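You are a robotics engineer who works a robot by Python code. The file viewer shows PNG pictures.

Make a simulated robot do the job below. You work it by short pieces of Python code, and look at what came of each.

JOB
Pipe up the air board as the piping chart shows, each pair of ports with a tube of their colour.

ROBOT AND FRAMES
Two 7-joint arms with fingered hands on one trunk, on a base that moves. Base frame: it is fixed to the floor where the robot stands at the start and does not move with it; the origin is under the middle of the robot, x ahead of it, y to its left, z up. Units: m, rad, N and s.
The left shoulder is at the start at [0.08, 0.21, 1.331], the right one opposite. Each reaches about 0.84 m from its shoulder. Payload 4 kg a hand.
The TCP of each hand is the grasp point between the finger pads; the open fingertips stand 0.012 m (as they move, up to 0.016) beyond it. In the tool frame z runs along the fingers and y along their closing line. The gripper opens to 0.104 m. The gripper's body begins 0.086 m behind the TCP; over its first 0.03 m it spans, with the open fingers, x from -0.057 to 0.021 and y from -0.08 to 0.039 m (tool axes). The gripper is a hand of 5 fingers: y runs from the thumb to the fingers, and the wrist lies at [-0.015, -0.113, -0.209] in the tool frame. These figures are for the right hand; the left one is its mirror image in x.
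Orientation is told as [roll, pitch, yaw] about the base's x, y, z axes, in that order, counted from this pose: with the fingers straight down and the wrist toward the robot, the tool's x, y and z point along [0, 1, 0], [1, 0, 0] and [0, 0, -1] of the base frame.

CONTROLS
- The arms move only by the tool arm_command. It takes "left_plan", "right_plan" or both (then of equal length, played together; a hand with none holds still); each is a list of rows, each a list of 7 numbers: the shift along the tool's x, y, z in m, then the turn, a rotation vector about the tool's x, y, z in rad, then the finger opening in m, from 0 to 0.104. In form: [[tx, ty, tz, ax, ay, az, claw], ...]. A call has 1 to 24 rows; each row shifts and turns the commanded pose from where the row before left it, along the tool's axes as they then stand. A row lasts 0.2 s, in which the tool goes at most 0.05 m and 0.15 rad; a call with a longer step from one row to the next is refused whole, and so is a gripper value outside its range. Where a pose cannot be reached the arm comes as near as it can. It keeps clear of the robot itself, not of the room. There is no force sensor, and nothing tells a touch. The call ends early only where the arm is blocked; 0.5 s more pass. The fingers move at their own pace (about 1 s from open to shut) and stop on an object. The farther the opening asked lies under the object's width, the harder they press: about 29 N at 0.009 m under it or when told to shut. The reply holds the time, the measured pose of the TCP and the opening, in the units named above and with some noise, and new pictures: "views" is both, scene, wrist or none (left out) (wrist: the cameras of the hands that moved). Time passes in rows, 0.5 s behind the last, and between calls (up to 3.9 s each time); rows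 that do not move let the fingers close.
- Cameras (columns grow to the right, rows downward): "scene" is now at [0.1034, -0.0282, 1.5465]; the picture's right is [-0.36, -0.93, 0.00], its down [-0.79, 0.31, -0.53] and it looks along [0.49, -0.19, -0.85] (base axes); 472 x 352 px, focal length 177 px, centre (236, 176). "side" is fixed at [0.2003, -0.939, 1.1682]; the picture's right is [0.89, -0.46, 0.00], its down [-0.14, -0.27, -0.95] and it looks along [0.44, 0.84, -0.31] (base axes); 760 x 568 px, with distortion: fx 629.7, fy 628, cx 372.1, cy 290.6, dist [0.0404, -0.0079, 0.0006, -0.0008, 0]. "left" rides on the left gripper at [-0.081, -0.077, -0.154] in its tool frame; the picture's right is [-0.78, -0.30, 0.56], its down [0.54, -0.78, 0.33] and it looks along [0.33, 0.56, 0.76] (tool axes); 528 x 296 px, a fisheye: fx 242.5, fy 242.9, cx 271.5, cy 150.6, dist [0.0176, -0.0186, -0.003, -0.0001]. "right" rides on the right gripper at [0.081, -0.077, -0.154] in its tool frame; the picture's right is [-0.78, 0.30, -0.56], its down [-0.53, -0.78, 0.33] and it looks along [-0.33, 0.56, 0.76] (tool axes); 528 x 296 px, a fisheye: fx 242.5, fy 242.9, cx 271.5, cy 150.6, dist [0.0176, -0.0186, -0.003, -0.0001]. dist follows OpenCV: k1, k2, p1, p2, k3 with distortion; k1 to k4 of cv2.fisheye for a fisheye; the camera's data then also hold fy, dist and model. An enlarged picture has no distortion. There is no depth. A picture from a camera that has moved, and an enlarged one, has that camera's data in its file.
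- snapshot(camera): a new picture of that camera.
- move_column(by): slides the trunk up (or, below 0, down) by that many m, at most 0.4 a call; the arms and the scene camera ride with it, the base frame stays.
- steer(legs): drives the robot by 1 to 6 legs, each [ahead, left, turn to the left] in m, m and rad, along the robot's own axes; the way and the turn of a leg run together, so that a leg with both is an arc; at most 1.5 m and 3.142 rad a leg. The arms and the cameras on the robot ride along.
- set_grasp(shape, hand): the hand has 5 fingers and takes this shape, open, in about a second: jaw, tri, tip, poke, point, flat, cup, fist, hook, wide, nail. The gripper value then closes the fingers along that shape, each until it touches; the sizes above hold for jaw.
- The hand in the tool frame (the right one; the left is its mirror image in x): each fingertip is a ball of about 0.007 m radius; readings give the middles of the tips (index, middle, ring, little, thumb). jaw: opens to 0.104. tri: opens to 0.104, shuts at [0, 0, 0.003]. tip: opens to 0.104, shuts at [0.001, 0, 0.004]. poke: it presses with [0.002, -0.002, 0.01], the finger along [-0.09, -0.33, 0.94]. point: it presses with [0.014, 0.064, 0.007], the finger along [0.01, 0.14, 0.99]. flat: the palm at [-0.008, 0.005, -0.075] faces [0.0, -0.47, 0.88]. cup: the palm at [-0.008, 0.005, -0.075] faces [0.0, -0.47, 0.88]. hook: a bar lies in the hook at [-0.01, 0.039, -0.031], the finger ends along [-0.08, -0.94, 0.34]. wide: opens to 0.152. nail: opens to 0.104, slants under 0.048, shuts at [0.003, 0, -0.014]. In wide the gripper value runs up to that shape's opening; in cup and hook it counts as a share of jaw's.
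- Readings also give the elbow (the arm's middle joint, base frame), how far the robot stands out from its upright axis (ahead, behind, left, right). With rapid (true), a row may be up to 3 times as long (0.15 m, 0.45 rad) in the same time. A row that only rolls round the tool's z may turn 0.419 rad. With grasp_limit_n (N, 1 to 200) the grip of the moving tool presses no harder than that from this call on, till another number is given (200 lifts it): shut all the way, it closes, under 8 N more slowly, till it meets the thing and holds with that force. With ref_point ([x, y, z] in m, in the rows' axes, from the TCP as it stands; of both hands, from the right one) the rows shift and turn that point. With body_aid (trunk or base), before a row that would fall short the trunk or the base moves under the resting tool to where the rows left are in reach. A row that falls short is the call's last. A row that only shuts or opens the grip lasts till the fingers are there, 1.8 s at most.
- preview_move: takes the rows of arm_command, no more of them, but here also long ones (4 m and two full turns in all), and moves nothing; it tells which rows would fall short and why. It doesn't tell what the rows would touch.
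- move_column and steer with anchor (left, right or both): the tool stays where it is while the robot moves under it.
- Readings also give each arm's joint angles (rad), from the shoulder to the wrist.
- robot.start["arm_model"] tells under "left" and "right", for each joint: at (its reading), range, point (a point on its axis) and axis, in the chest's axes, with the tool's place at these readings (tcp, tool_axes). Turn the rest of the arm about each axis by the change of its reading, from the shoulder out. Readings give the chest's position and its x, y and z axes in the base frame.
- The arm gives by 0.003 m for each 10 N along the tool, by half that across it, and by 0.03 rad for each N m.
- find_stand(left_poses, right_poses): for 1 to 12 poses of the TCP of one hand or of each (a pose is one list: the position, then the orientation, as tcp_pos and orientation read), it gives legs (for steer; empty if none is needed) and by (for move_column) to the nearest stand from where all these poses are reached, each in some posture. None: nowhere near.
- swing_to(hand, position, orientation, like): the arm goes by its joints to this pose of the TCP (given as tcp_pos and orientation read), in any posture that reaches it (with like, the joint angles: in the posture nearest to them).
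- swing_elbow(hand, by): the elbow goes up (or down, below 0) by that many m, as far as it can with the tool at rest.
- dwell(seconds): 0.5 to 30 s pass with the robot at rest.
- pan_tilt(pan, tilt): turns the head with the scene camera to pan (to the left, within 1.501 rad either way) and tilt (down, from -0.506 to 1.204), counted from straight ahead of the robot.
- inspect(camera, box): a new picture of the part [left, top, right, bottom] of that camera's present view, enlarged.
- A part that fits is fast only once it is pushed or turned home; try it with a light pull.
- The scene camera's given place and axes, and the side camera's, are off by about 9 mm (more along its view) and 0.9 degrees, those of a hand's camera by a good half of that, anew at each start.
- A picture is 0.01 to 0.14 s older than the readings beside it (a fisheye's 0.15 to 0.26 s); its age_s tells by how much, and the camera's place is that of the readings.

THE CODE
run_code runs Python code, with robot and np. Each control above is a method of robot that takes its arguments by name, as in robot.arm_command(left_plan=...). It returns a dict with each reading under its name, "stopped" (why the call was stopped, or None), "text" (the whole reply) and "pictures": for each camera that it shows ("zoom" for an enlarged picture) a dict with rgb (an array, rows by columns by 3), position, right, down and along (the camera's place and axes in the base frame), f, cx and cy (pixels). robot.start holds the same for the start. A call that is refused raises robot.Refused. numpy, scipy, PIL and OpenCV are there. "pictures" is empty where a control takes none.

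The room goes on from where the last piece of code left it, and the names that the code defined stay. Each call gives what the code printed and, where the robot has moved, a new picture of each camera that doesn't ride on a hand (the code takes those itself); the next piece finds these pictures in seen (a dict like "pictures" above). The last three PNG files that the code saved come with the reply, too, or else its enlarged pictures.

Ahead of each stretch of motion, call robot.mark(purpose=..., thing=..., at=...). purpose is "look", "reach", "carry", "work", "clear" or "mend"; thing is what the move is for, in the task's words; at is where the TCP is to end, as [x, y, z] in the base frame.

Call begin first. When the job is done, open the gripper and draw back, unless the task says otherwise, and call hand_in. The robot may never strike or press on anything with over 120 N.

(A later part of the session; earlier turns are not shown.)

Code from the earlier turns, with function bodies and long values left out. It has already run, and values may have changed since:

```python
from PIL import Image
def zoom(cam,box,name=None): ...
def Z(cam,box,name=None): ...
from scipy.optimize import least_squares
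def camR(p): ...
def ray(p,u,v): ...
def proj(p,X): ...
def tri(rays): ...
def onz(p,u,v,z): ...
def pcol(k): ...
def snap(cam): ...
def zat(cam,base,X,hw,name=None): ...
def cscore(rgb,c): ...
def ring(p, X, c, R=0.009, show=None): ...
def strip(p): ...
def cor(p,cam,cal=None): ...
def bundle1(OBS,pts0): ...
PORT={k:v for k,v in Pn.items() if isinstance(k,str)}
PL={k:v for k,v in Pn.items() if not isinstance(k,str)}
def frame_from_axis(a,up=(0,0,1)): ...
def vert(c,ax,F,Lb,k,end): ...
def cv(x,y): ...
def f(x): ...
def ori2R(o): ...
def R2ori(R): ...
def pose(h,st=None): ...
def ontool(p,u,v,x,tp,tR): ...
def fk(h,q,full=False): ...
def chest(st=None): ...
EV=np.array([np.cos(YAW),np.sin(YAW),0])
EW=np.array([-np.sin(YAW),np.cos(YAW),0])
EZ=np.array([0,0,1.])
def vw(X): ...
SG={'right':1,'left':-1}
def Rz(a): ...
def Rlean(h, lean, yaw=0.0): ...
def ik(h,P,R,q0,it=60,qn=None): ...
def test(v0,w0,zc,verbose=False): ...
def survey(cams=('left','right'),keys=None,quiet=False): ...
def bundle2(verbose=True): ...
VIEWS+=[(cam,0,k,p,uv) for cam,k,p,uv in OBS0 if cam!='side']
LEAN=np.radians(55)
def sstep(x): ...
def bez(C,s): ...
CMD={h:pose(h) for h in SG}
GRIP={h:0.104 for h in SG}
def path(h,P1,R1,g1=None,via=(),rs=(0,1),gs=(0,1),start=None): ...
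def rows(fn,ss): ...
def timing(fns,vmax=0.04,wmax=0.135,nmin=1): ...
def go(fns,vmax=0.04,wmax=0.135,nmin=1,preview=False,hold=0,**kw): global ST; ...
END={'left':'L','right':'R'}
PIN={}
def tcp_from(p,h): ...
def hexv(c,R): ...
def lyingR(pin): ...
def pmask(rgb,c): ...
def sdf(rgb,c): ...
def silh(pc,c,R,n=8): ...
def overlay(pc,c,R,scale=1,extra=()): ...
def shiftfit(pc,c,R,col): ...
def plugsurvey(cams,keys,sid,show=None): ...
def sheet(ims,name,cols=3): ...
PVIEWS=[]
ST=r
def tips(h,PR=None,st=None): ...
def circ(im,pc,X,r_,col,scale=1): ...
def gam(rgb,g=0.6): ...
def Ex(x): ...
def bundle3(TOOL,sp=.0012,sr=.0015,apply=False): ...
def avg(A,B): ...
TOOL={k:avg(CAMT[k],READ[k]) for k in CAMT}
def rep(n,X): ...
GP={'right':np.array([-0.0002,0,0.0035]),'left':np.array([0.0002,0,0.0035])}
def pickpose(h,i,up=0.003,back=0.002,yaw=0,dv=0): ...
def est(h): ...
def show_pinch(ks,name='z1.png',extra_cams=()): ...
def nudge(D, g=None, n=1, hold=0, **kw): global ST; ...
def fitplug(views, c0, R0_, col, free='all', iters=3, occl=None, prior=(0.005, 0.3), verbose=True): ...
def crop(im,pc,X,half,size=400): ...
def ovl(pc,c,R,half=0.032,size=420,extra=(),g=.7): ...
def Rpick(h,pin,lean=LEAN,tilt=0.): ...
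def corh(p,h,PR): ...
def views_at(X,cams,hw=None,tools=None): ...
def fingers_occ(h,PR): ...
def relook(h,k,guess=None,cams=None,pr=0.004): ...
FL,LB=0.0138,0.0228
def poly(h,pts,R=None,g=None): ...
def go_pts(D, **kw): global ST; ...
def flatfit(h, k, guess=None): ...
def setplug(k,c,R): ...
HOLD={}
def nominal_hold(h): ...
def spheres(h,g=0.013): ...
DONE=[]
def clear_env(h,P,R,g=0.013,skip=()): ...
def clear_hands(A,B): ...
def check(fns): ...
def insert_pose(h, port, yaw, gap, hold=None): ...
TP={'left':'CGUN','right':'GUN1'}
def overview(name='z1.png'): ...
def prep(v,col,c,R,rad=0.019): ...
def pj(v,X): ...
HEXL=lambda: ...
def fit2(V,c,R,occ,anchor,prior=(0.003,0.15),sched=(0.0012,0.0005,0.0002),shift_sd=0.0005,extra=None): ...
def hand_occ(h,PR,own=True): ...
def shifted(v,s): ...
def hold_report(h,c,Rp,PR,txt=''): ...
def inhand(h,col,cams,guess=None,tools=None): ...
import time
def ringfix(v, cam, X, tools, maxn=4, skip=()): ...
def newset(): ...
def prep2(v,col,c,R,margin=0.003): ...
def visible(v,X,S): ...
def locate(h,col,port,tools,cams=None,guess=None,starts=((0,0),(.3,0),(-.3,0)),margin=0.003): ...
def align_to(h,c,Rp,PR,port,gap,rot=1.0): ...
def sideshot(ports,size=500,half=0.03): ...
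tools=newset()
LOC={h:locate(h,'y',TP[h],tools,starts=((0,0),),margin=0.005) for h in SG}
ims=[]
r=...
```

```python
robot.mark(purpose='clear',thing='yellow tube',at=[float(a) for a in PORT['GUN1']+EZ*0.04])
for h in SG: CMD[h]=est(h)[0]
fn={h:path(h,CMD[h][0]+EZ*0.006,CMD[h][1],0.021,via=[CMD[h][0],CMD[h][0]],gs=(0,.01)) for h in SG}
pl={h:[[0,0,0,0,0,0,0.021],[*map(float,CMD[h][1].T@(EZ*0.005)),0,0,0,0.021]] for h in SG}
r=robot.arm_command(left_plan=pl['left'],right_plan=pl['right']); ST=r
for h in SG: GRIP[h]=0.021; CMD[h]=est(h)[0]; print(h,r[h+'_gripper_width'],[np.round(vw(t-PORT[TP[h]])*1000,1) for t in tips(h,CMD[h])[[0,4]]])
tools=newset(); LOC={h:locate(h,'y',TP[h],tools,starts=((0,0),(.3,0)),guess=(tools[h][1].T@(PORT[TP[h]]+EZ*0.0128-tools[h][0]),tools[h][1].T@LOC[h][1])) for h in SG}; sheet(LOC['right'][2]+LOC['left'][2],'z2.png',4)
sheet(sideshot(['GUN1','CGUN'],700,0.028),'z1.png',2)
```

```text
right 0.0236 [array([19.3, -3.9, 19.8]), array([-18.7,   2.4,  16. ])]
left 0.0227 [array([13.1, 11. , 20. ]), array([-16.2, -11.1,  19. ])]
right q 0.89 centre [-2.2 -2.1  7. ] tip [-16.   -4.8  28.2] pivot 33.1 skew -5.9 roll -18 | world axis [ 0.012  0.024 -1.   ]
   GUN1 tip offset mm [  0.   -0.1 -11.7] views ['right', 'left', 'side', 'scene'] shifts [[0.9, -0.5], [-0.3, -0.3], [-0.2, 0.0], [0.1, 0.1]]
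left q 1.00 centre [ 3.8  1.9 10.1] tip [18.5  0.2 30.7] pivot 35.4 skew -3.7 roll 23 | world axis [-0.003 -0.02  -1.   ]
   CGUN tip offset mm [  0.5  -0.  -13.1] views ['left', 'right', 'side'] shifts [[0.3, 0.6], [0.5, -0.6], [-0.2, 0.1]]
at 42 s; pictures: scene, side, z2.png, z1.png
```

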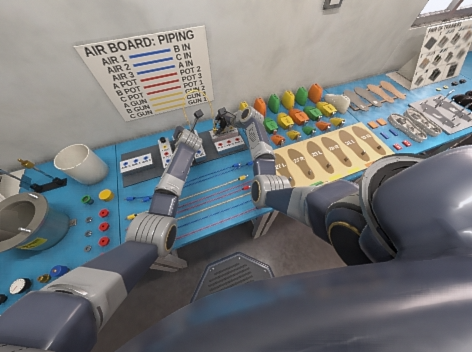

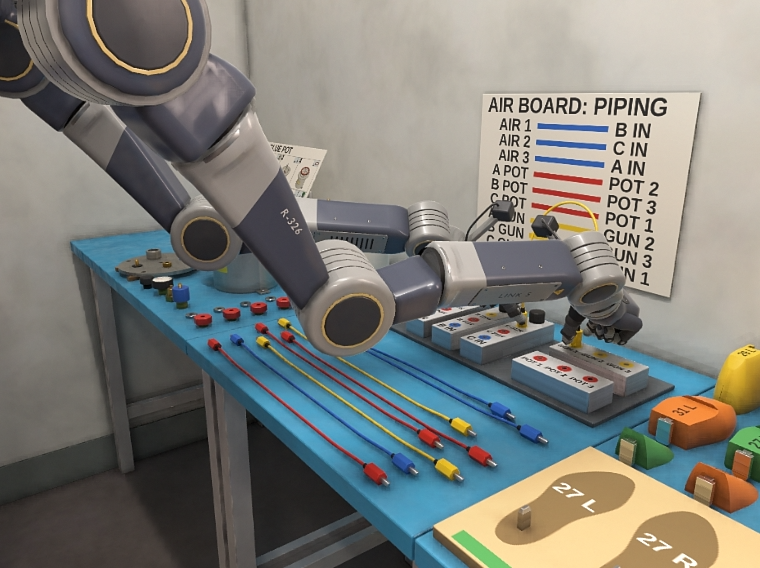

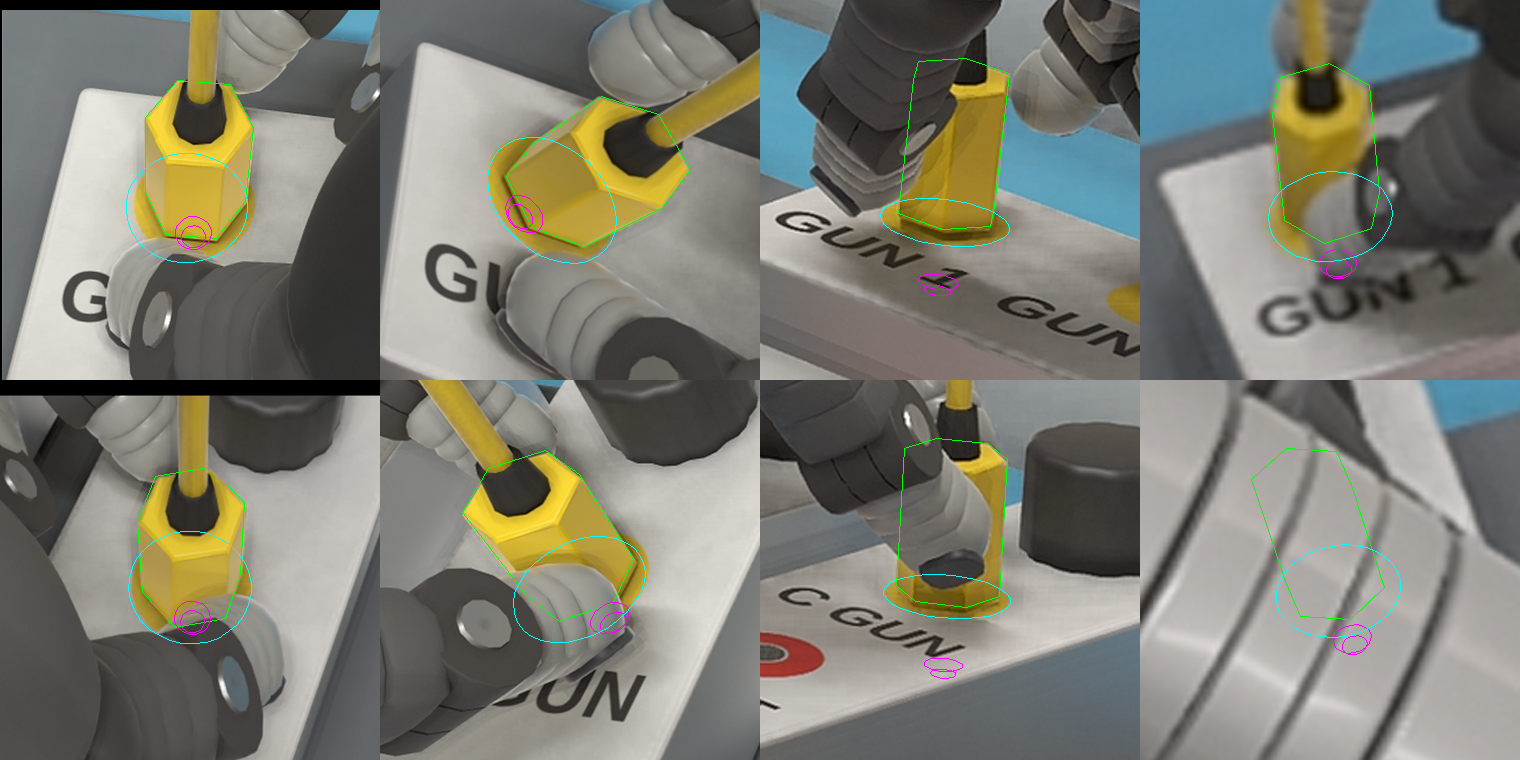

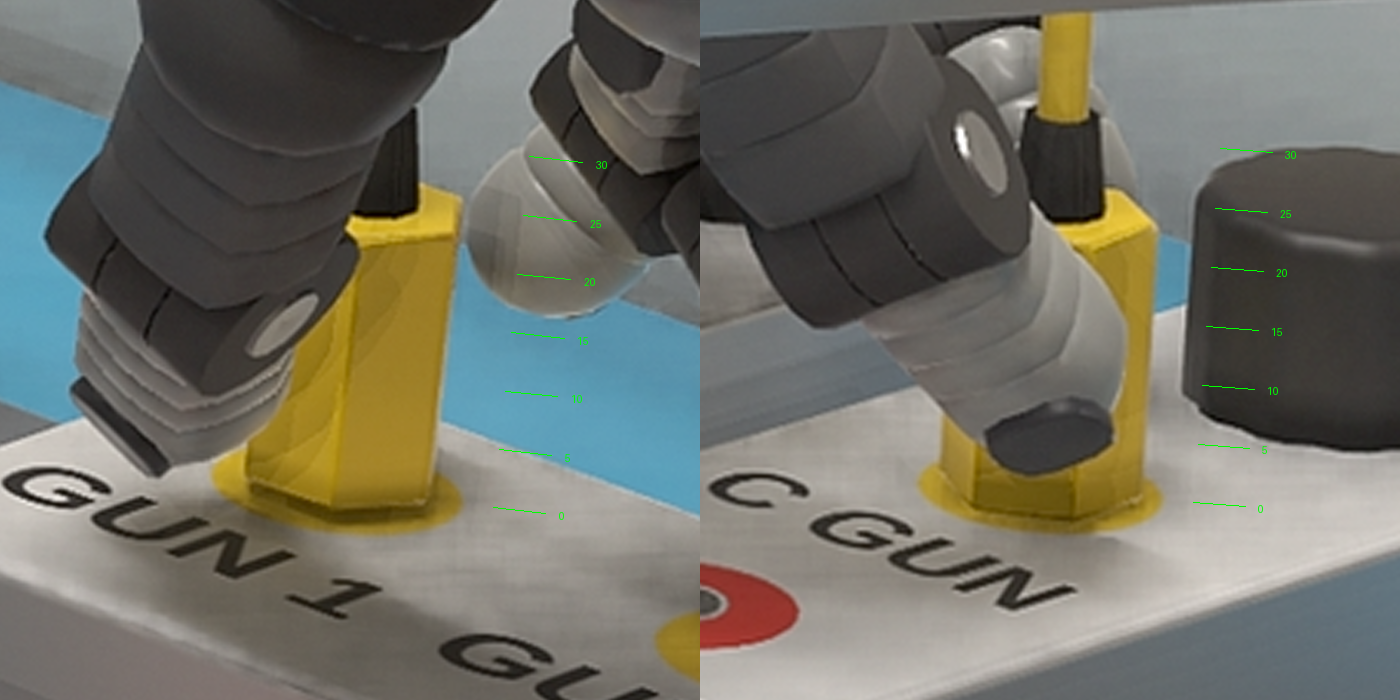

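```python
robot.mark(purpose='work',thing='yellow plugs into C GUN and GUN 1',at=[float(a) for a in PORT['GUN1']+EZ*0.018])
def level(R):
    y=R[:,1]; y2=y*[1,1,0]; y2/=np.linalg.norm(y2); ax=np.cross(y,y2); return Ex(ax)@R
fn={}
for h in SG:
    CMD[h]=tools[h]; R=level(tools[h][1]); P=PORT[TP[h]]+EZ*(0.0185 if h=='right' else 0.018)-R@GP[h]; fn[h]=path(h,P,R)
r=go(fn,nmin=1)
r=nudge({h:np.zeros(3) for h in SG},g=0.0,grasp_limit_n=20)
r=go_pts({h:[CMD[h][0]-EZ*z for z in(.003,.007,.010,.012)] for h in SG}); print(r['left_fingertips'],r['right_fingertips'])
for h in SG: print(h,[np.round(vw(t-PORT[TP[h]])*1000,1) for t in tips(h,est(h)[0])[[0,4]]])
sheet(sideshot(['GUN1','CGUN'],700,0.028),'z1.png',2)
```

```text
right 1 rows; at [ 0.8238 -0.4213  0.8212] err mm [ 0.  -0.7 -0.7] rot [-0.002 -0.004 -0.001] open 0.0215 q [-0.024, 0.792, 0.37, 0.745, 0.408, -0.899, -0.113]
left 1 rows; at [ 0.8227 -0.3142  0.8208] err mm [ 1.2 -0.9 -0.5] rot [ 0.004  0.    -0.002] open 0.0226 q [-0.459, 0.819, -0.047, 0.66, -0.553, -0.766, 1.682]
right asked [0. 0. 0.] moved [ 1.   0.5 -1.1] rot [ 0.    -0.     0.001] open 0.0096 
left asked [0. 0. 0.] moved [ 0.4  0.  -0.4] rot [0. 0. 0.] open 0.0109 
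right at [ 0.8253 -0.4213  0.8164] err mm [ 1.4 -0.7  6.5] rot [ 0.007 -0.016 -0.003] open 0.01 
left at [ 0.8218 -0.3125  0.8183] err mm [0.4 0.8 9. ] rot [-0.001 -0.019 -0.005] open 0.011 
[[-0.0012, 0.0116, 0.0021], [0.0078, -0.0019, -0.0587], [0.0251, -0.0045, -0.0647], [0.0366, -0.0054, -0.0708], [-0.0015, -0.0115, 0.0012]] [[0.001, 0.0108, 0.0022], [-0.0088, -0.0016, -0.0582], [-0.0246, -0.0044, -0.0649], [-0.0377, -0.0054, -0.0694], [0.0028, -0.0115, 0.0032]]
right [array([12.6, -2.3, 15.6]), array([-9. ,  3.5, 15.5])]
left [array([ 9.7,  7.6, 18.2]), array([-8.3, -7. , 18.9])]
at 46 s; pictures: scene, side, z1.png
```

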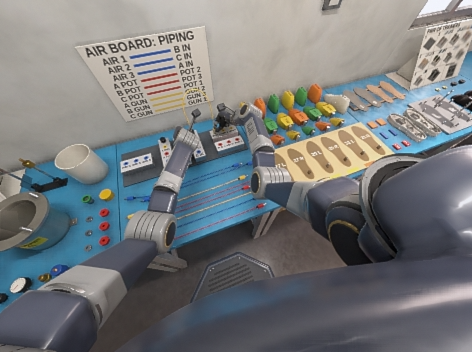

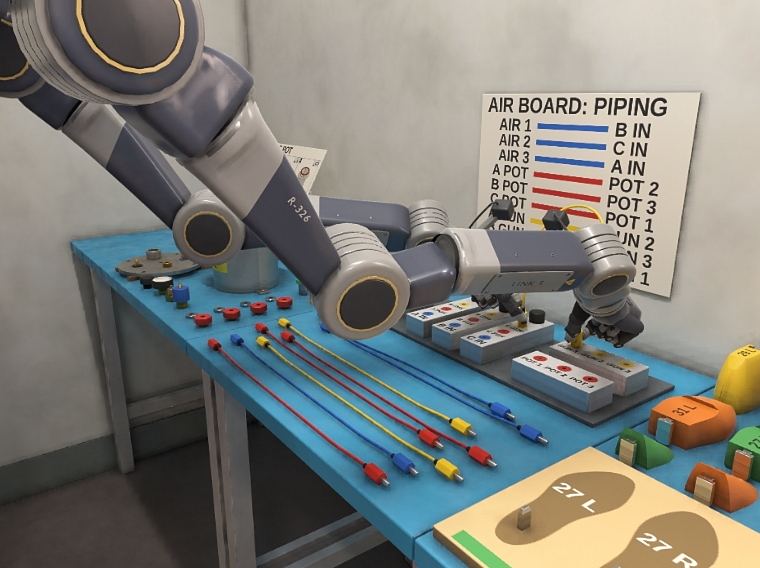

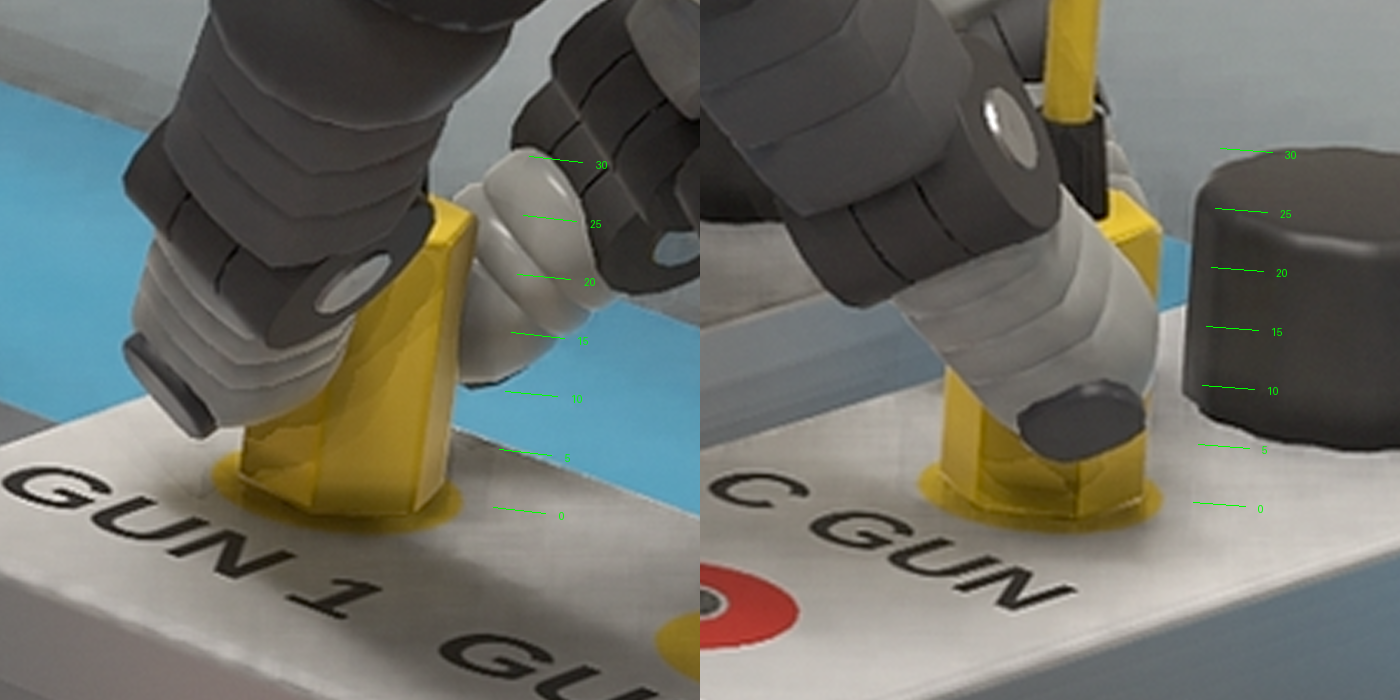

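```python
r=go_pts({'right':[CMD['right'][0]-EZ*0.003-EV*0.0007]})
ims=sideshot(['GUN1'],600,0.028)
def release(g=0.021,up=0.012,hands=('left','right')):
    global ST
    pl={}
    for h in hands:
        P,R=est(h)[0]; d=P-CMD[h][0]; d=d*np.array([.5,.5,1]); Rc=CMD[h][1]
        pl[h]=[[*map(float,Rc.T@d*0.6),0,0,0,GRIP[h]],[*map(float,Rc.T@d*0.4),0,0,0,GRIP[h]],[0,0,0,0,0,0,g]]+([[*map(float,Rc.T@(EZ*up)),0,0,0,g]] if up else [])
    r=robot.arm_command(**{h+'_plan':p for h,p in pl.items()}); ST=r
    for h in hands: GRIP[h]=g; CMD[h]=est(h)[0]; print(h,r[h+'_gripper_width'],[np.round(vw(t-PORT[TP[h]])*1000,1) for t in tips(h,CMD[h])[[0,4]]],r['stopped'] or '')
    return r
robot.mark(purpose='clear',thing='yellow tube',at=[float(a) for a in PORT['GUN1']+EZ*0.04])
r=release()
tools=newset(); LOC={h:locate(h,'y',TP[h],tools,starts=((0,0),(.3,0),(-.3,0)),guess=(tools[h][1].T@(PORT[TP[h]]+EZ*0.0122-tools[h][0]),tools[h][1].T@LOC[h][1])) for h in SG}
sheet(ims+sideshot(['GUN1','CGUN'],600,0.028),'z1.png',3)
```

```text
right at [ 0.8256 -0.4213  0.816 ] err mm [ 2.4 -0.6  9.1] rot [ 0.007 -0.017 -0.003] open 0.0101 
left 0.0231 [array([14.2, 11.4, 27.2]), array([-13.9, -11. ,  27.4])] 
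right 0.0211 [array([19. , -4.1, 22.8]), array([-16.3,   1.9,  23.9])] 
right q 0.93 centre [-6.1 -2.8 12.9] tip [-20.9  -3.6  33.5] pivot 35.8 skew -2.0 roll -23 | world axis [-0.033 -0.018 -0.999]
   GUN1 tip offset mm [ -1.1  -0.5 -12.7] views ['right', 'left', 'side', 'scene'] shifts [[-0.0, -0.4], [0.9, -0.3], [0.0, -0.1], [0.1, 0.3]]
left q 1.00 centre [ 7.7 -1.2 15. ] tip [22.7 -1.7 35.5] pivot 36.5 skew -1.1 roll 23 | world axis [-0.019 -0.007 -1.   ]
   CGUN tip offset mm [ -1.   -0.6 -12.3] views ['left', 'right', 'side'] shifts [[0.5, -0.1], [0.2, -0.1], [-0.1, -0.0]]
at 48 s; pictures: scene, side, z1.png
```

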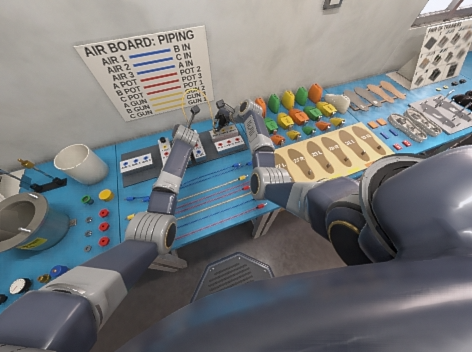

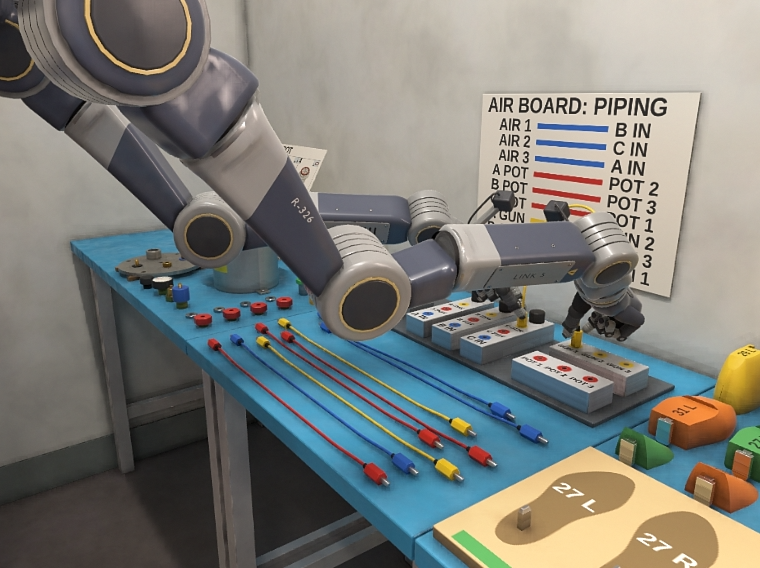

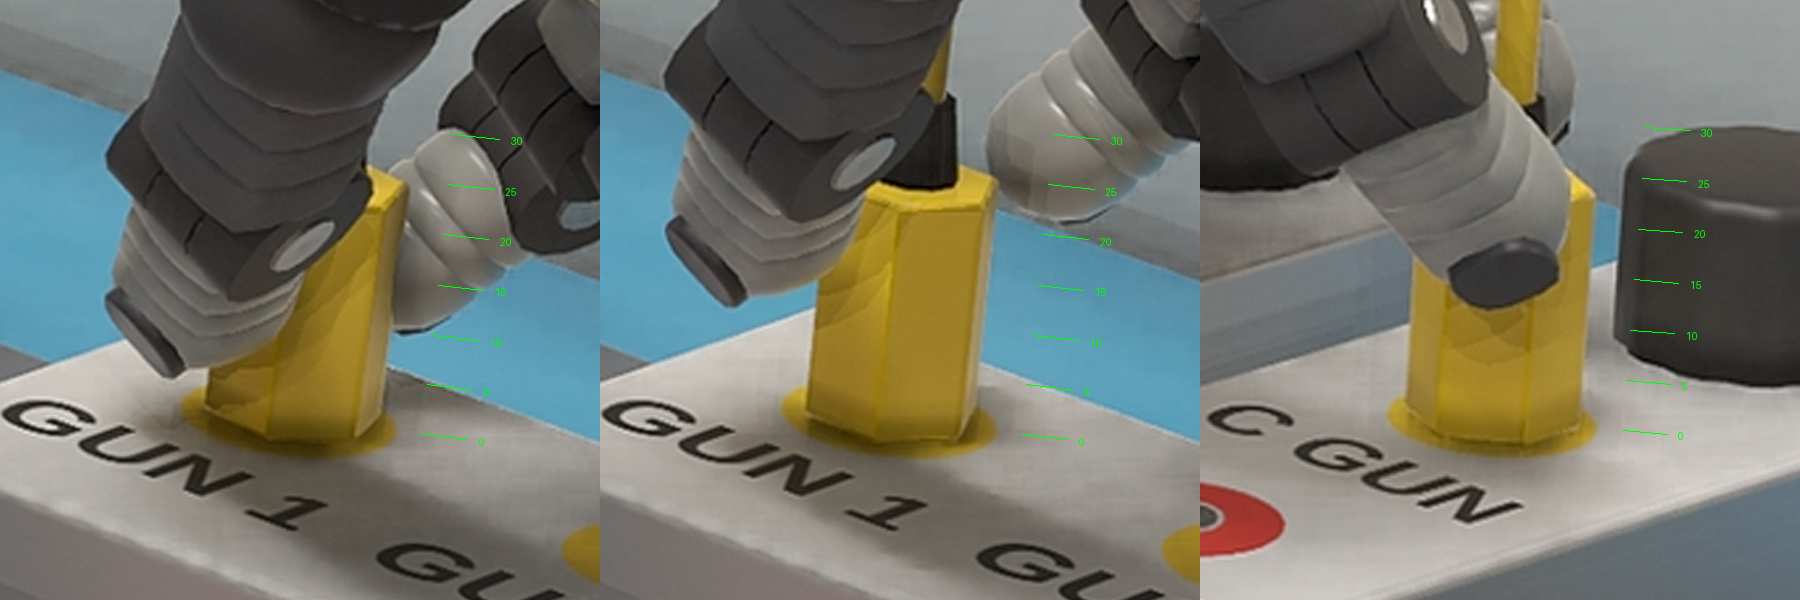

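```python
DONE+=['CGUN','GUN1']; LYING=set(k for k in PL if k[0]!=0)
seen_=set(); VV=[]
for v in VIEWS:
    if (v[0],v[1],v[2]) not in seen_: seen_.add((v[0],v[1],v[2])); VV.append(v)
VIEWS[:]=[v for v in VV if not(v[0]=='side' and v[1]>1)]
PVIEWS[:]=[v for v in PVIEWS if v[2][0]!=0 and not(v[2]==(1,'L') and v[1]>3)]
t=time.time(); _=bundle3(TOOL,sp=.0007,sr=.001,apply=True); print(time.time()-t); ZA=PL[3,'L'][2]
for i in range(1,9):
    a=PL[i,'L']-PL[i,'R']; a[2]=0; a/=np.linalg.norm(a); PIN[i,'L']=a; PIN[i,'R']=-a
ARCH=[]
def arch(A,B,L=0.415,n=40):
    d=np.linalg.norm((B-A)[:2]); ds=L/n; s=(np.arange(n)+.5)/n
    def pts(x):
        th=np.pi/2-np.pi*s+x[0]*np.sin(2*np.pi*s)+x[1]*np.sin(4*np.pi*s); return np.cumsum(np.c_[np.cos(th),np.sin(th)]*ds,0),th
    x=least_squares(lambda x:np.r_[(pts(x)[0][-1,0]-d)*1e3,np.diff(pts(x)[1])],[0,0]).x; p=pts(x)[0]; e=(B-A)/np.linalg.norm(B-A)
    return A+EZ*0.031+np.outer(p[:,0],e)+np.outer(p[:,1],EZ)
ARCH.append(arch(PORT['CGUN'],PORT['GUN1'])); print('arch top',ARCH[0][:,2].max())
def clear_soft(h,P,R,g,skip=()):
    S=spheres(h,g); X=P+S[:,:3]@R.T; o={}
    for j,A in enumerate(ARCH): o['arch%d'%j]=(np.linalg.norm(X[:,None]-A[None],axis=2)-S[:,3,None]-.002).min()
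    for k in LYING:
        if k not in skip: A=PL[k]+np.outer([-.008,0,.008],PIN[k]); o[str(k)]=(np.linalg.norm(X[:,None]-A[None],axis=2)-S[:,3,None]-.008).min()
    k=min(o,key=o.get); return o[k],k
def check(fns,skip=(),s0=0):
    hh=[];ee={h:[] for h in SG};so={h:[] for h in SG}
    for s in np.linspace(s0,1,41):
        Q={h:(fns[h](s) if h in fns else (*CMD[h],GRIP[h])) for h in SG}; hh.append((clear_hands(Q['left'],Q['right']),s))
        for h in SG: g=max(Q[h][2],.013); ee[h].append((*clear_env(h,Q[h][0],Q[h][1],g),s)); so[h].append((*clear_soft(h,Q[h][0],Q[h][1],g,skip),s))
    print('hands apart %.3f s=%.2f'%min(hh),{h:'%.4f %s s=%.2f'%min(ee[h])+' / %.4f %s s=%.2f'%min(so[h]) for h in SG})
def pickpose(h,i,up=0.0,back=0.005,yaw=0,dv=0):
    k=(i,END[h]); R=Rpick(h,Rz(yaw)@PIN[k]); return PL[k]-PIN[k]*back+EZ*up+EV*dv-R@GP[h],R
def outdir(h,R):
    d=-R[:,2]*[1,1,0]; return d/np.linalg.norm(d)
def to_next(i,rs=(0.3,0.95),out=0.05):
    fn={}
    for h in SG:
        P0_,R0_=CMD[h]; P,R=pickpose(h,i,up=0.022); o=outdir(h,R0_)
        fn[h]=path(h,P,R,0.023,via=[P0_+o*out+EZ*0.04,P0_+o*out+EZ*0.06-EV*0.08,P+EZ*0.12+EV*0.02,P+EZ*0.06],rs=rs)
    return fn
for h in SG: CMD[h]=est(h)[0]
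fn=to_next(3); check(fn,skip=[(3,'L'),(3,'R')]); check({h:path(h,*pickpose(h,3),start=fn[h](1.)[:2]) for h in SG},skip=[(3,'L'),(3,'R')]); go(fn,preview=True)
```

```text
cost 38.24642241826571 board [ 0.0003  0.0001 -0.0002 -0.0004  0.0003] sd [0.0004 0.0003 0.0004 0.0008 0.0008] plug dz -0.00023430845848834364
scene [ 0.0024  0.0078  0.002  -0.0133  0.0003  0.0042] [0.0015 0.0017 0.001 ]
side [-0.0019 -0.0008  0.0014  0.0041 -0.0007  0.0059] [0.0011 0.0008 0.001 ]
left [-0.0033 -0.0004 -0.0018 -0.004  -0.0007  0.0078] [0.0004 0.0004 0.0006]
right [ 0.0072  0.0013 -0.0054 -0.0026  0.0012  0.0129] [0.0003 0.0004 0.0004]
(8, 'right') [-0.5  0.4  0.3] [ 0.      0.0001 -0.0003]
(8, 'scene') [ 0. -0. -0.] [ 0. -0. -0.]
(9, 'right') [-0.2  0.1  0.2] [0.     0.0001 0.0001]
(9, 'scene') [-0.  0. -0.] [0. 0. 0.]
(10, 'left') [ 0.2  0.3 -0.1] [ 0.     -0.      0.0001]
(10, 'right') [ 0.5 -0.3 -2.4] [-0.0002 -0.0002 -0.0003]
(10, 'scene') [-0. -0. -0.] [-0.  0. -0.]
(11, 'right') [-0.8  0.1 -0.5] [-0.0002 -0.0002 -0.0001]
(11, 'scene') [-0.  0. -0.] [-0.  0.  0.]
15.173179149627686
arch top 1.004088380240213
hands apart 0.005 s=0.95 {'right': '-0.0006 GUN1 s=0.00 / 0.0067 arch0 s=0.00', 'left': '0.0023 CGUN s=0.00 / 0.0108 arch0 s=0.03'}
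hands apart 0.006 s=0.05 {'right': "0.0059 table s=1.00 / 0.0140 (5, 'R') s=1.00", 'left': "0.0059 table s=1.00 / 0.0062 (4, 'L') s=1.00"}
18 rows: every row is in reach
left fingertips at the last pose, as now bent (base frame): [[0.568, 0.079, 0.788], [0.553, 0.038, 0.827], [0.549, 0.039, 0.845], [0.547, 0.041, 0.857], [0.533, 0.073, 0.79]]
right fingertips at the last pose, as now bent (base frame): [[0.633, -0.362, 0.789], [0.608, -0.327, 0.827], [0.604, -0.331, 0.845], [0.603, -0.332, 0.857], [0.597, -0.367, 0.79]]
at 48 s; pictures: scene, side
```

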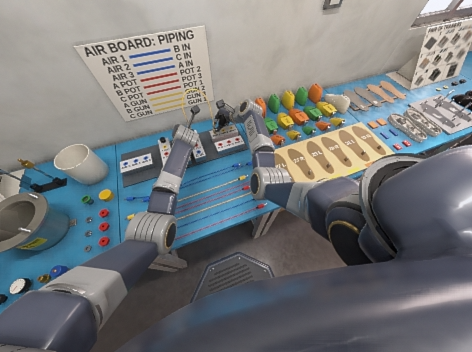

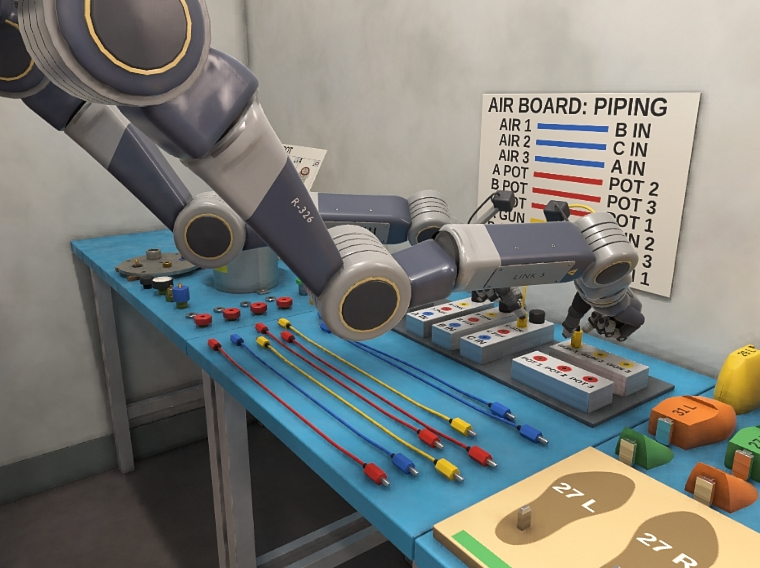

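```python
robot.mark(purpose='reach',thing='second yellow tube',at=[float(a) for a in pickpose('right',3)[0]])
r=go(fn,hold=1)
def both_flat(i,name='z1.png',more=True):
    global FF
    FF={h:flatfit(h,(i,END[h])) for h in SG}; ims=[FF['left'][2],FF['right'][2]]
    if more:
        ims+=[ovl(views_at(FF['left'][0],['scene'])[0],*FF['left'][:2],0.045),ovl(views_at(FF['right'][0],['side'])[0],*FF['right'][:2])]
    sheet(ims,name,4)
both_flat(3)
```

```text
right 19 rows; at [ 0.5587 -0.4456  0.7915] err mm [-2.  -0.9  0.3] rot [ 0.002  0.003 -0.003] open 0.0226 q [-0.469, 0.103, -0.19, 1.456, -1.072, -1.48, 0.368]
left 19 rows; at [ 0.5565 -0.0051  0.7938] err mm [-0.6 -1.2  2.6] rot [-0.002  0.001  0.009] open 0.0244 q [-0.227, -0.014, -0.215, 1.573, -1.08, -1.314, 0.279]
(3, 'R') q 0.65 [ 0.5609 -0.4527  0.7673] moved mm [ 0.2  0.  -0. ] pin [-0.0249 -0.9994  0.0232] roll 0.01 | index [16.2  4.2 22.1] thumb [-21.    4.2  22.5]
(3, 'L') q 0.79 [0.5583 0.0041 0.7667] moved mm [ 1.3  0.  -0.7] pin [-0.0058  1.      0.0051] roll 0.00 | index [17.2 -5.8 24. ] thumb [-20.8  -6.3  25. ]
at 53 s; pictures: scene, side, z1.png
```

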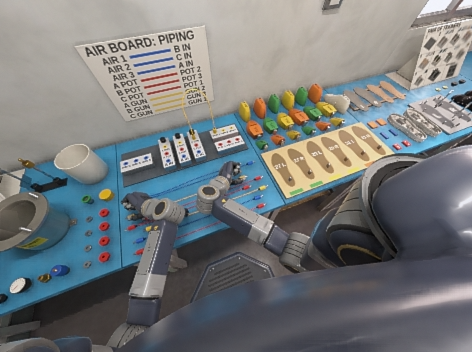

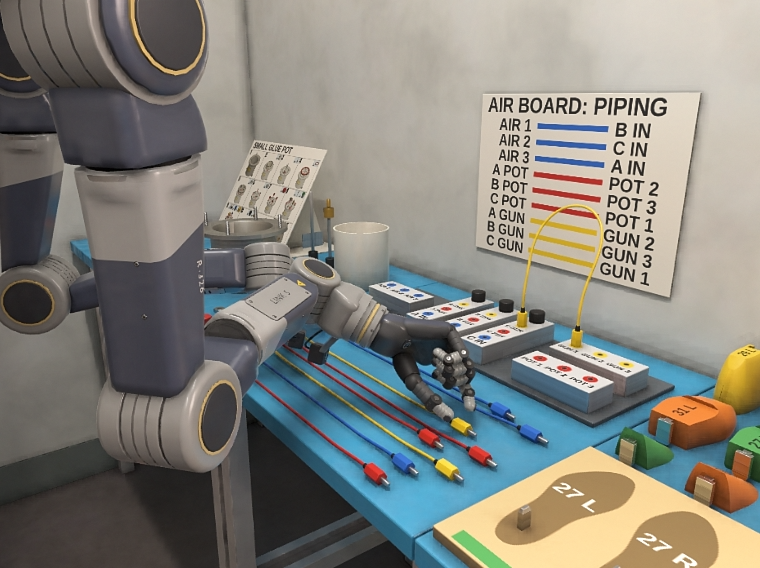

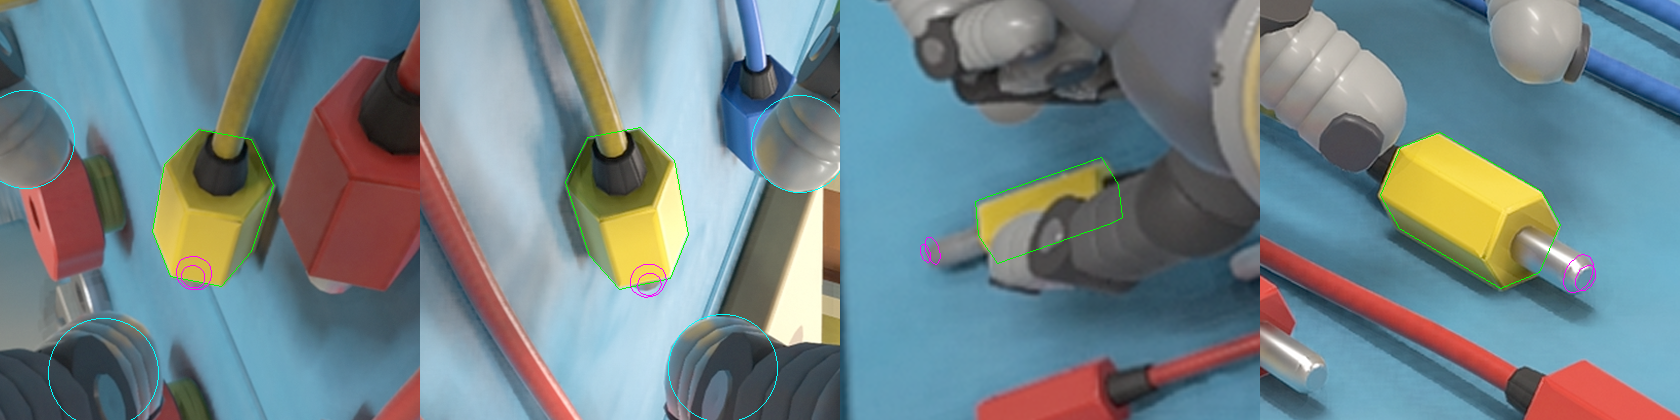

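```python
def descend(i,back=0.005,dz=-0.0004,hands=('left','right'),dv=None):
    D={}
    for h in hands:
        c,Rp,_,PR=FF[h]; CMD[h]=PR; T=tips(h,PR); mid=PR[0]+PR[1]@GP[h]; d=c-PIN[i,END[h]]*back+EZ*dz-mid+EV*(dv or {}).get(h,0); hz=d*[1,1,0]
        D[h]=[PR[0]+hz*a+EZ*d[2]*b for a,b in((.8,.35),(1,.75),(1,1),(1,1))]
    return go_pts(D)
r=descend(3); both_flat(3)
```

```text
left at [ 0.5577 -0.0049  0.7698] err mm [-0.8 -1.   1.7] rot [ 0.004 -0.004  0.001] open 0.024 
right at [ 0.561  -0.4456  0.7702] err mm [ 0.1 -0.9  1.4] rot [ 0.001 -0.002 -0.002] open 0.0226 
(3, 'R') q 0.57 [ 0.5652 -0.4526  0.7661] moved mm [ 4.4  0.  -1.3] pin [ 0.3143 -0.9334 -0.1732] roll 0.08 | index [15.1  5.1  2.3] thumb [-23.4   4.6   2.6]
(3, 'L') q 0.68 [0.5576 0.0041 0.7709] moved mm [0.6 0.  3.5] pin [-0.724  0.668  0.172] roll -0.04 | index [19.1 -5.4 -4.3] thumb [-18.1  -5.3  -2.7]
at 54 s; pictures: scene, side, z1.png
```

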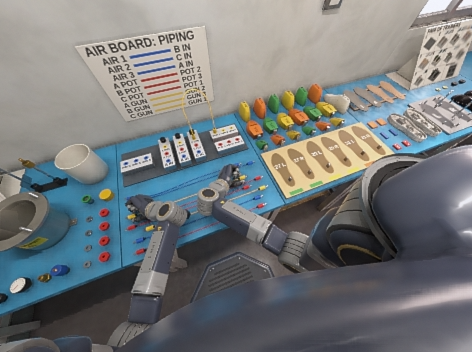

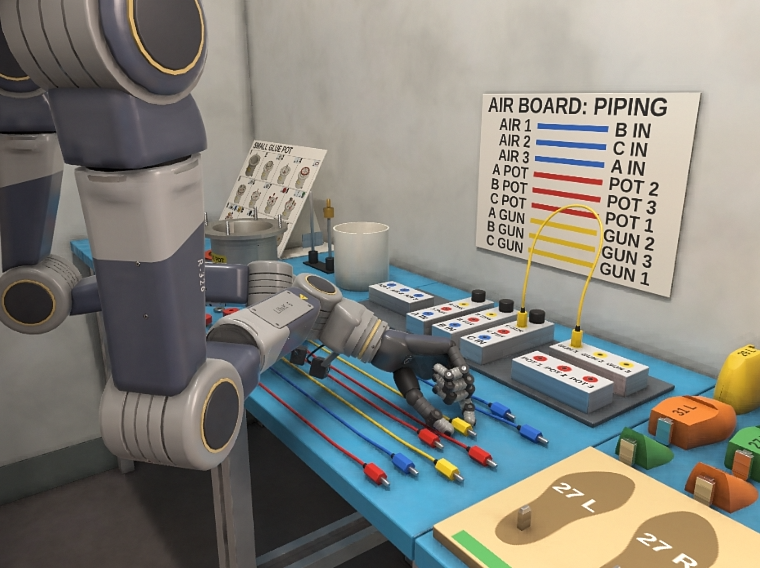

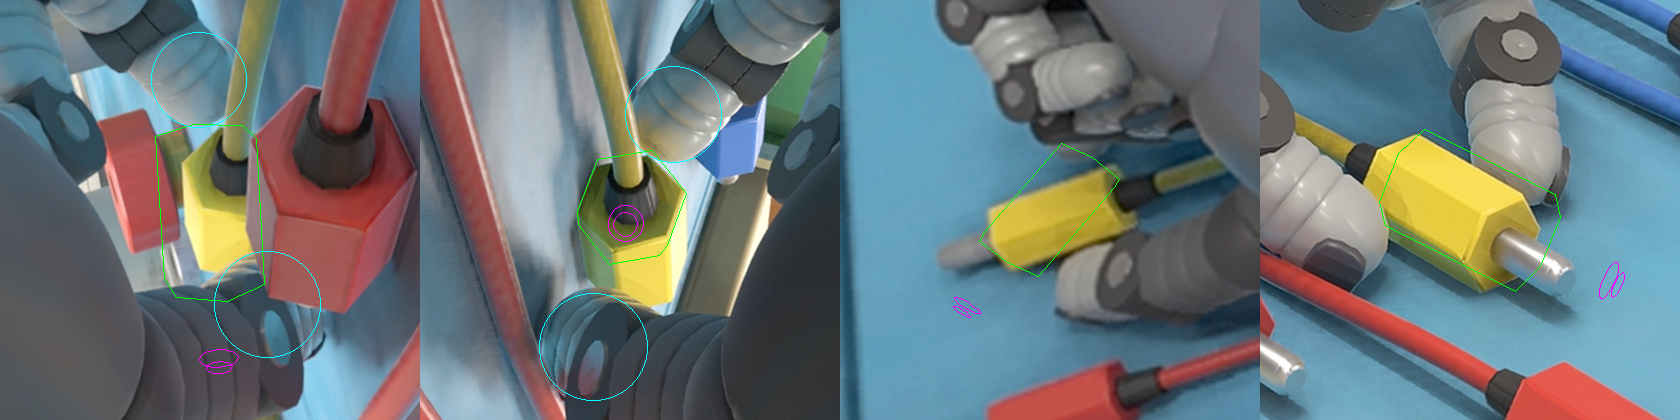

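```python
r=nudge({h:np.zeros(3) for h in SG},g=0.0,grasp_limit_n=6); print(r['left_fingertips'],r['right_fingertips'])
def nominal_hold(h,back=0.005):
    a=np.array([-SG[h]*np.cos(LEAN),0,np.sin(LEAN)]); x=np.array([0,1.,0]); return GP[h]+a*back,np.array([x,np.cross(a,x),a]).T
def handshots(size=420,hw=50):
    ims=[]
    for h in('left','right'):
        P,R=est(h)[0]; v=views_at(P+R@GP[h],[h],hw=hw)[0]; ims.append(Image.fromarray(gam(v['rgb'],.75)).resize((size,size)))
    return ims
def carry(TP,YW,gap=0.014,h1=0.07,h2=0.06,front=0.03,rs=(0.08,0.85)):
    fn={}
    for h in SG:
        HOLD[h]=nominal_hold(h); P,R=insert_pose(h,TP[h],YW[h],gap); P0_=CMD[h][0]; d=(P-P0_)*[1,1,0]; dv=EV*(d@EV); dw=EW*(d@EW)
        inn=EW*SG[h]*0.012+EW*SG[h]*max(0,0.0) 
        mid=sum(insert_pose(k,TP[k],YW[k],gap)[0]-CMD[k][0] for k in SG)/2; cw=EW*(mid@EW)
        fn[h]=path(h,P,R,via=[P0_+EZ*h1+inn*0.5,P0_+EZ*(h1+0.06)+dv*0.25+cw*0.4+(dw-cw)*0.3+inn,P+EZ*h2-EV*front*2,P+EZ*h2*0.6-EV*front*0.3],rs=rs)
    return fn
for h in SG: CMD[h]=est(h)[0]
TP={'left':'AGUN','right':'GUN2'}; YW={'left':np.radians(40),'right':np.radians(10)}; LYING-={(3,'L'),(3,'R')}
fn=carry(TP,YW); check(fn); check({h:path(h,*insert_pose(h,TP[h],YW[h],-0.013),start=fn[h](1.)[:2]) for h in SG}); go(fn,preview=True)
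print([round(float(np.linalg.norm(fn['left'](s)[0]-fn['right'](s)[0])),3) for s in np.linspace(0,1,11)])
sheet(handshots(),'z1.png',2)
```

```text
right asked [0. 0. 0.] moved [ 0.4 -0.1  0.1] rot [-0.     0.001  0.004] open 0.0107 
left asked [0. 0. 0.] moved [ 1.6 -0.3  0. ] rot [ 0.001 -0.004 -0.003] open 0.0077 
[[-0.001, 0.0159, 0.0049], [0.0092, -0.0047, -0.0468], [0.0251, -0.0066, -0.0548], [0.0361, -0.0082, -0.0621], [0.0006, -0.0128, 0.0026]] [[0.0008, 0.014, 0.0044], [-0.0092, -0.003, -0.0467], [-0.0247, -0.0072, -0.0556], [-0.0363, -0.0078, -0.0617], [0.0005, -0.0142, 0.0025]]
hands apart -0.003 s=0.08 {'right': "0.0069 table s=0.00 / 0.0191 (5, 'R') s=0.00", 'left': "0.0064 table s=0.00 / 0.0057 (4, 'L') s=0.00"}
hands apart 0.216 s=0.35 {'right': '0.0091 GUN s=1.00 / 0.0316 arch0 s=0.00', 'left': '0.0051 knobA s=1.00 / 0.1109 arch0 s=1.00'}
15 rows: every row is in reach
left fingertips at the last pose, as now bent (base frame): [[0.85, -0.05, 0.838], [0.81, -0.039, 0.876], [0.795, -0.03, 0.873], [0.784, -0.022, 0.873], [0.829, -0.07, 0.84]]
right fingertips at the last pose, as now bent (base frame): [[0.893, -0.339, 0.843], [0.875, -0.376, 0.88], [0.87, -0.394, 0.878], [0.869, -0.406, 0.877], [0.865, -0.339, 0.844]]
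[0.439, 0.429, 0.411, 0.388, 0.363, 0.338, 0.317, 0.301, 0.29, 0.286, 0.285]
at 55 s; pictures: scene, side, z1.png
```

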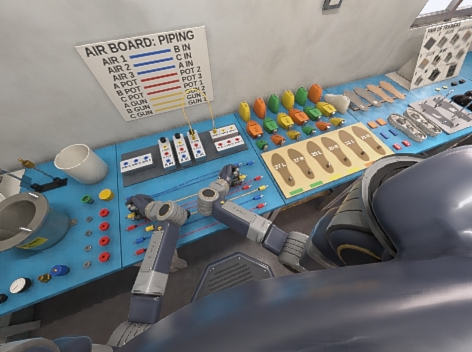

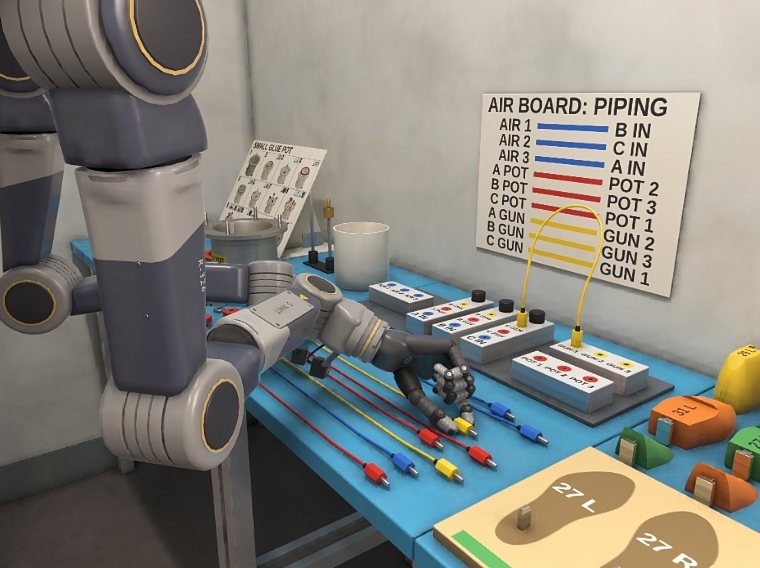

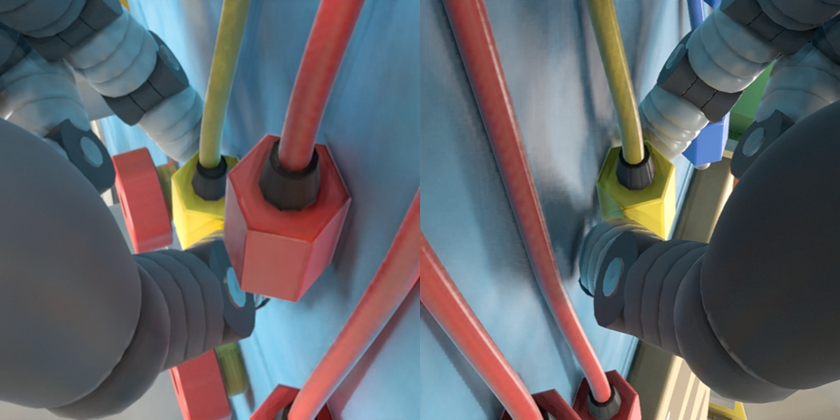

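```python
fn=carry(TP,YW,rs=(0.0,0.72)); check(fn)
robot.mark(purpose='carry',thing='second yellow tube',at=[float(a) for a in PORT[TP['right']]+EZ*0.02])
r=go(fn,hold=1); print(r['left_fingertips'],r['right_fingertips'])
ST5=((0,0),(.3,0),(-.3,0),(.3,.12),(-.3,.12),(.3,-.12),(-.3,-.12))
def both_loc(col,starts=((0,0),),margin=0.003,hands=('right','left')):
    global tools,LOC
    tools=newset(); LOC={h:locate(h,col,TP[h],tools,starts=starts,margin=margin) for h in hands}; sheet(sum([LOC[h][2] for h in hands],[]),'z1.png',4)
both_loc('y',ST5,0.006)
```

```text
hands apart 0.004 s=0.00 {'right': "0.0069 table s=0.00 / 0.0191 (5, 'R') s=0.00", 'left': "0.0064 table s=0.00 / 0.0057 (4, 'L') s=0.00"}
right 17 rows; at [ 0.823  -0.4596  0.8461] err mm [-1.   3.1 -1.5] rot [-0.005  0.    -0.004] open 0.0115 q [0.044, 0.82, 0.382, 0.787, 0.41, -1.002, -0.138]
left 17 rows; at [ 0.8207 -0.1789  0.8442] err mm [-1.5 -1.3 -3.4] rot [-0.     0.012 -0.001] open 0.0096 q [-0.243, 0.656, 0.054, 1.016, -0.279, -0.852, 1.189]
[[-0.0012, 0.0132, 0.0052], [0.0091, -0.0031, -0.0543], [0.0242, -0.0061, -0.0622], [0.0364, -0.0069, -0.0668], [0.0006, -0.0128, 0.0026]] [[0.0011, 0.013, 0.0042], [-0.0085, -0.0021, -0.0593], [-0.0246, -0.0047, -0.0648], [-0.037, -0.0064, -0.0701], [-0.0001, -0.0127, 0.0031]]
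right q 0.90 centre [-2.9  0.2  7.4] tip [-18.5  -0.7  27.4] pivot 38.2 skew -2.0 roll -4 | world axis [-0.043 -0.053 -0.998]
   GUN2 tip offset mm [-1.3  1.5 12.7] views ['right', 'side', 'scene'] shifts [[0.2, -0.2], [-0.1, 0.1], [0.0, -0.1]]
left q 0.75 centre [ 2.2 -0.2  7.9] tip [17.6 -1.3 28. ] pivot 37.5 skew -2.6 roll 11 | world axis [-0.075  0.005 -0.997]
   AGUN tip offset mm [-2.2 -1.6 10.7] views ['left', 'right', 'scene'] shifts [[-0.5, -0.2], [0.6, -0.0], [0.1, 0.0]]
at 60 s; pictures: scene, side, z1.png
```

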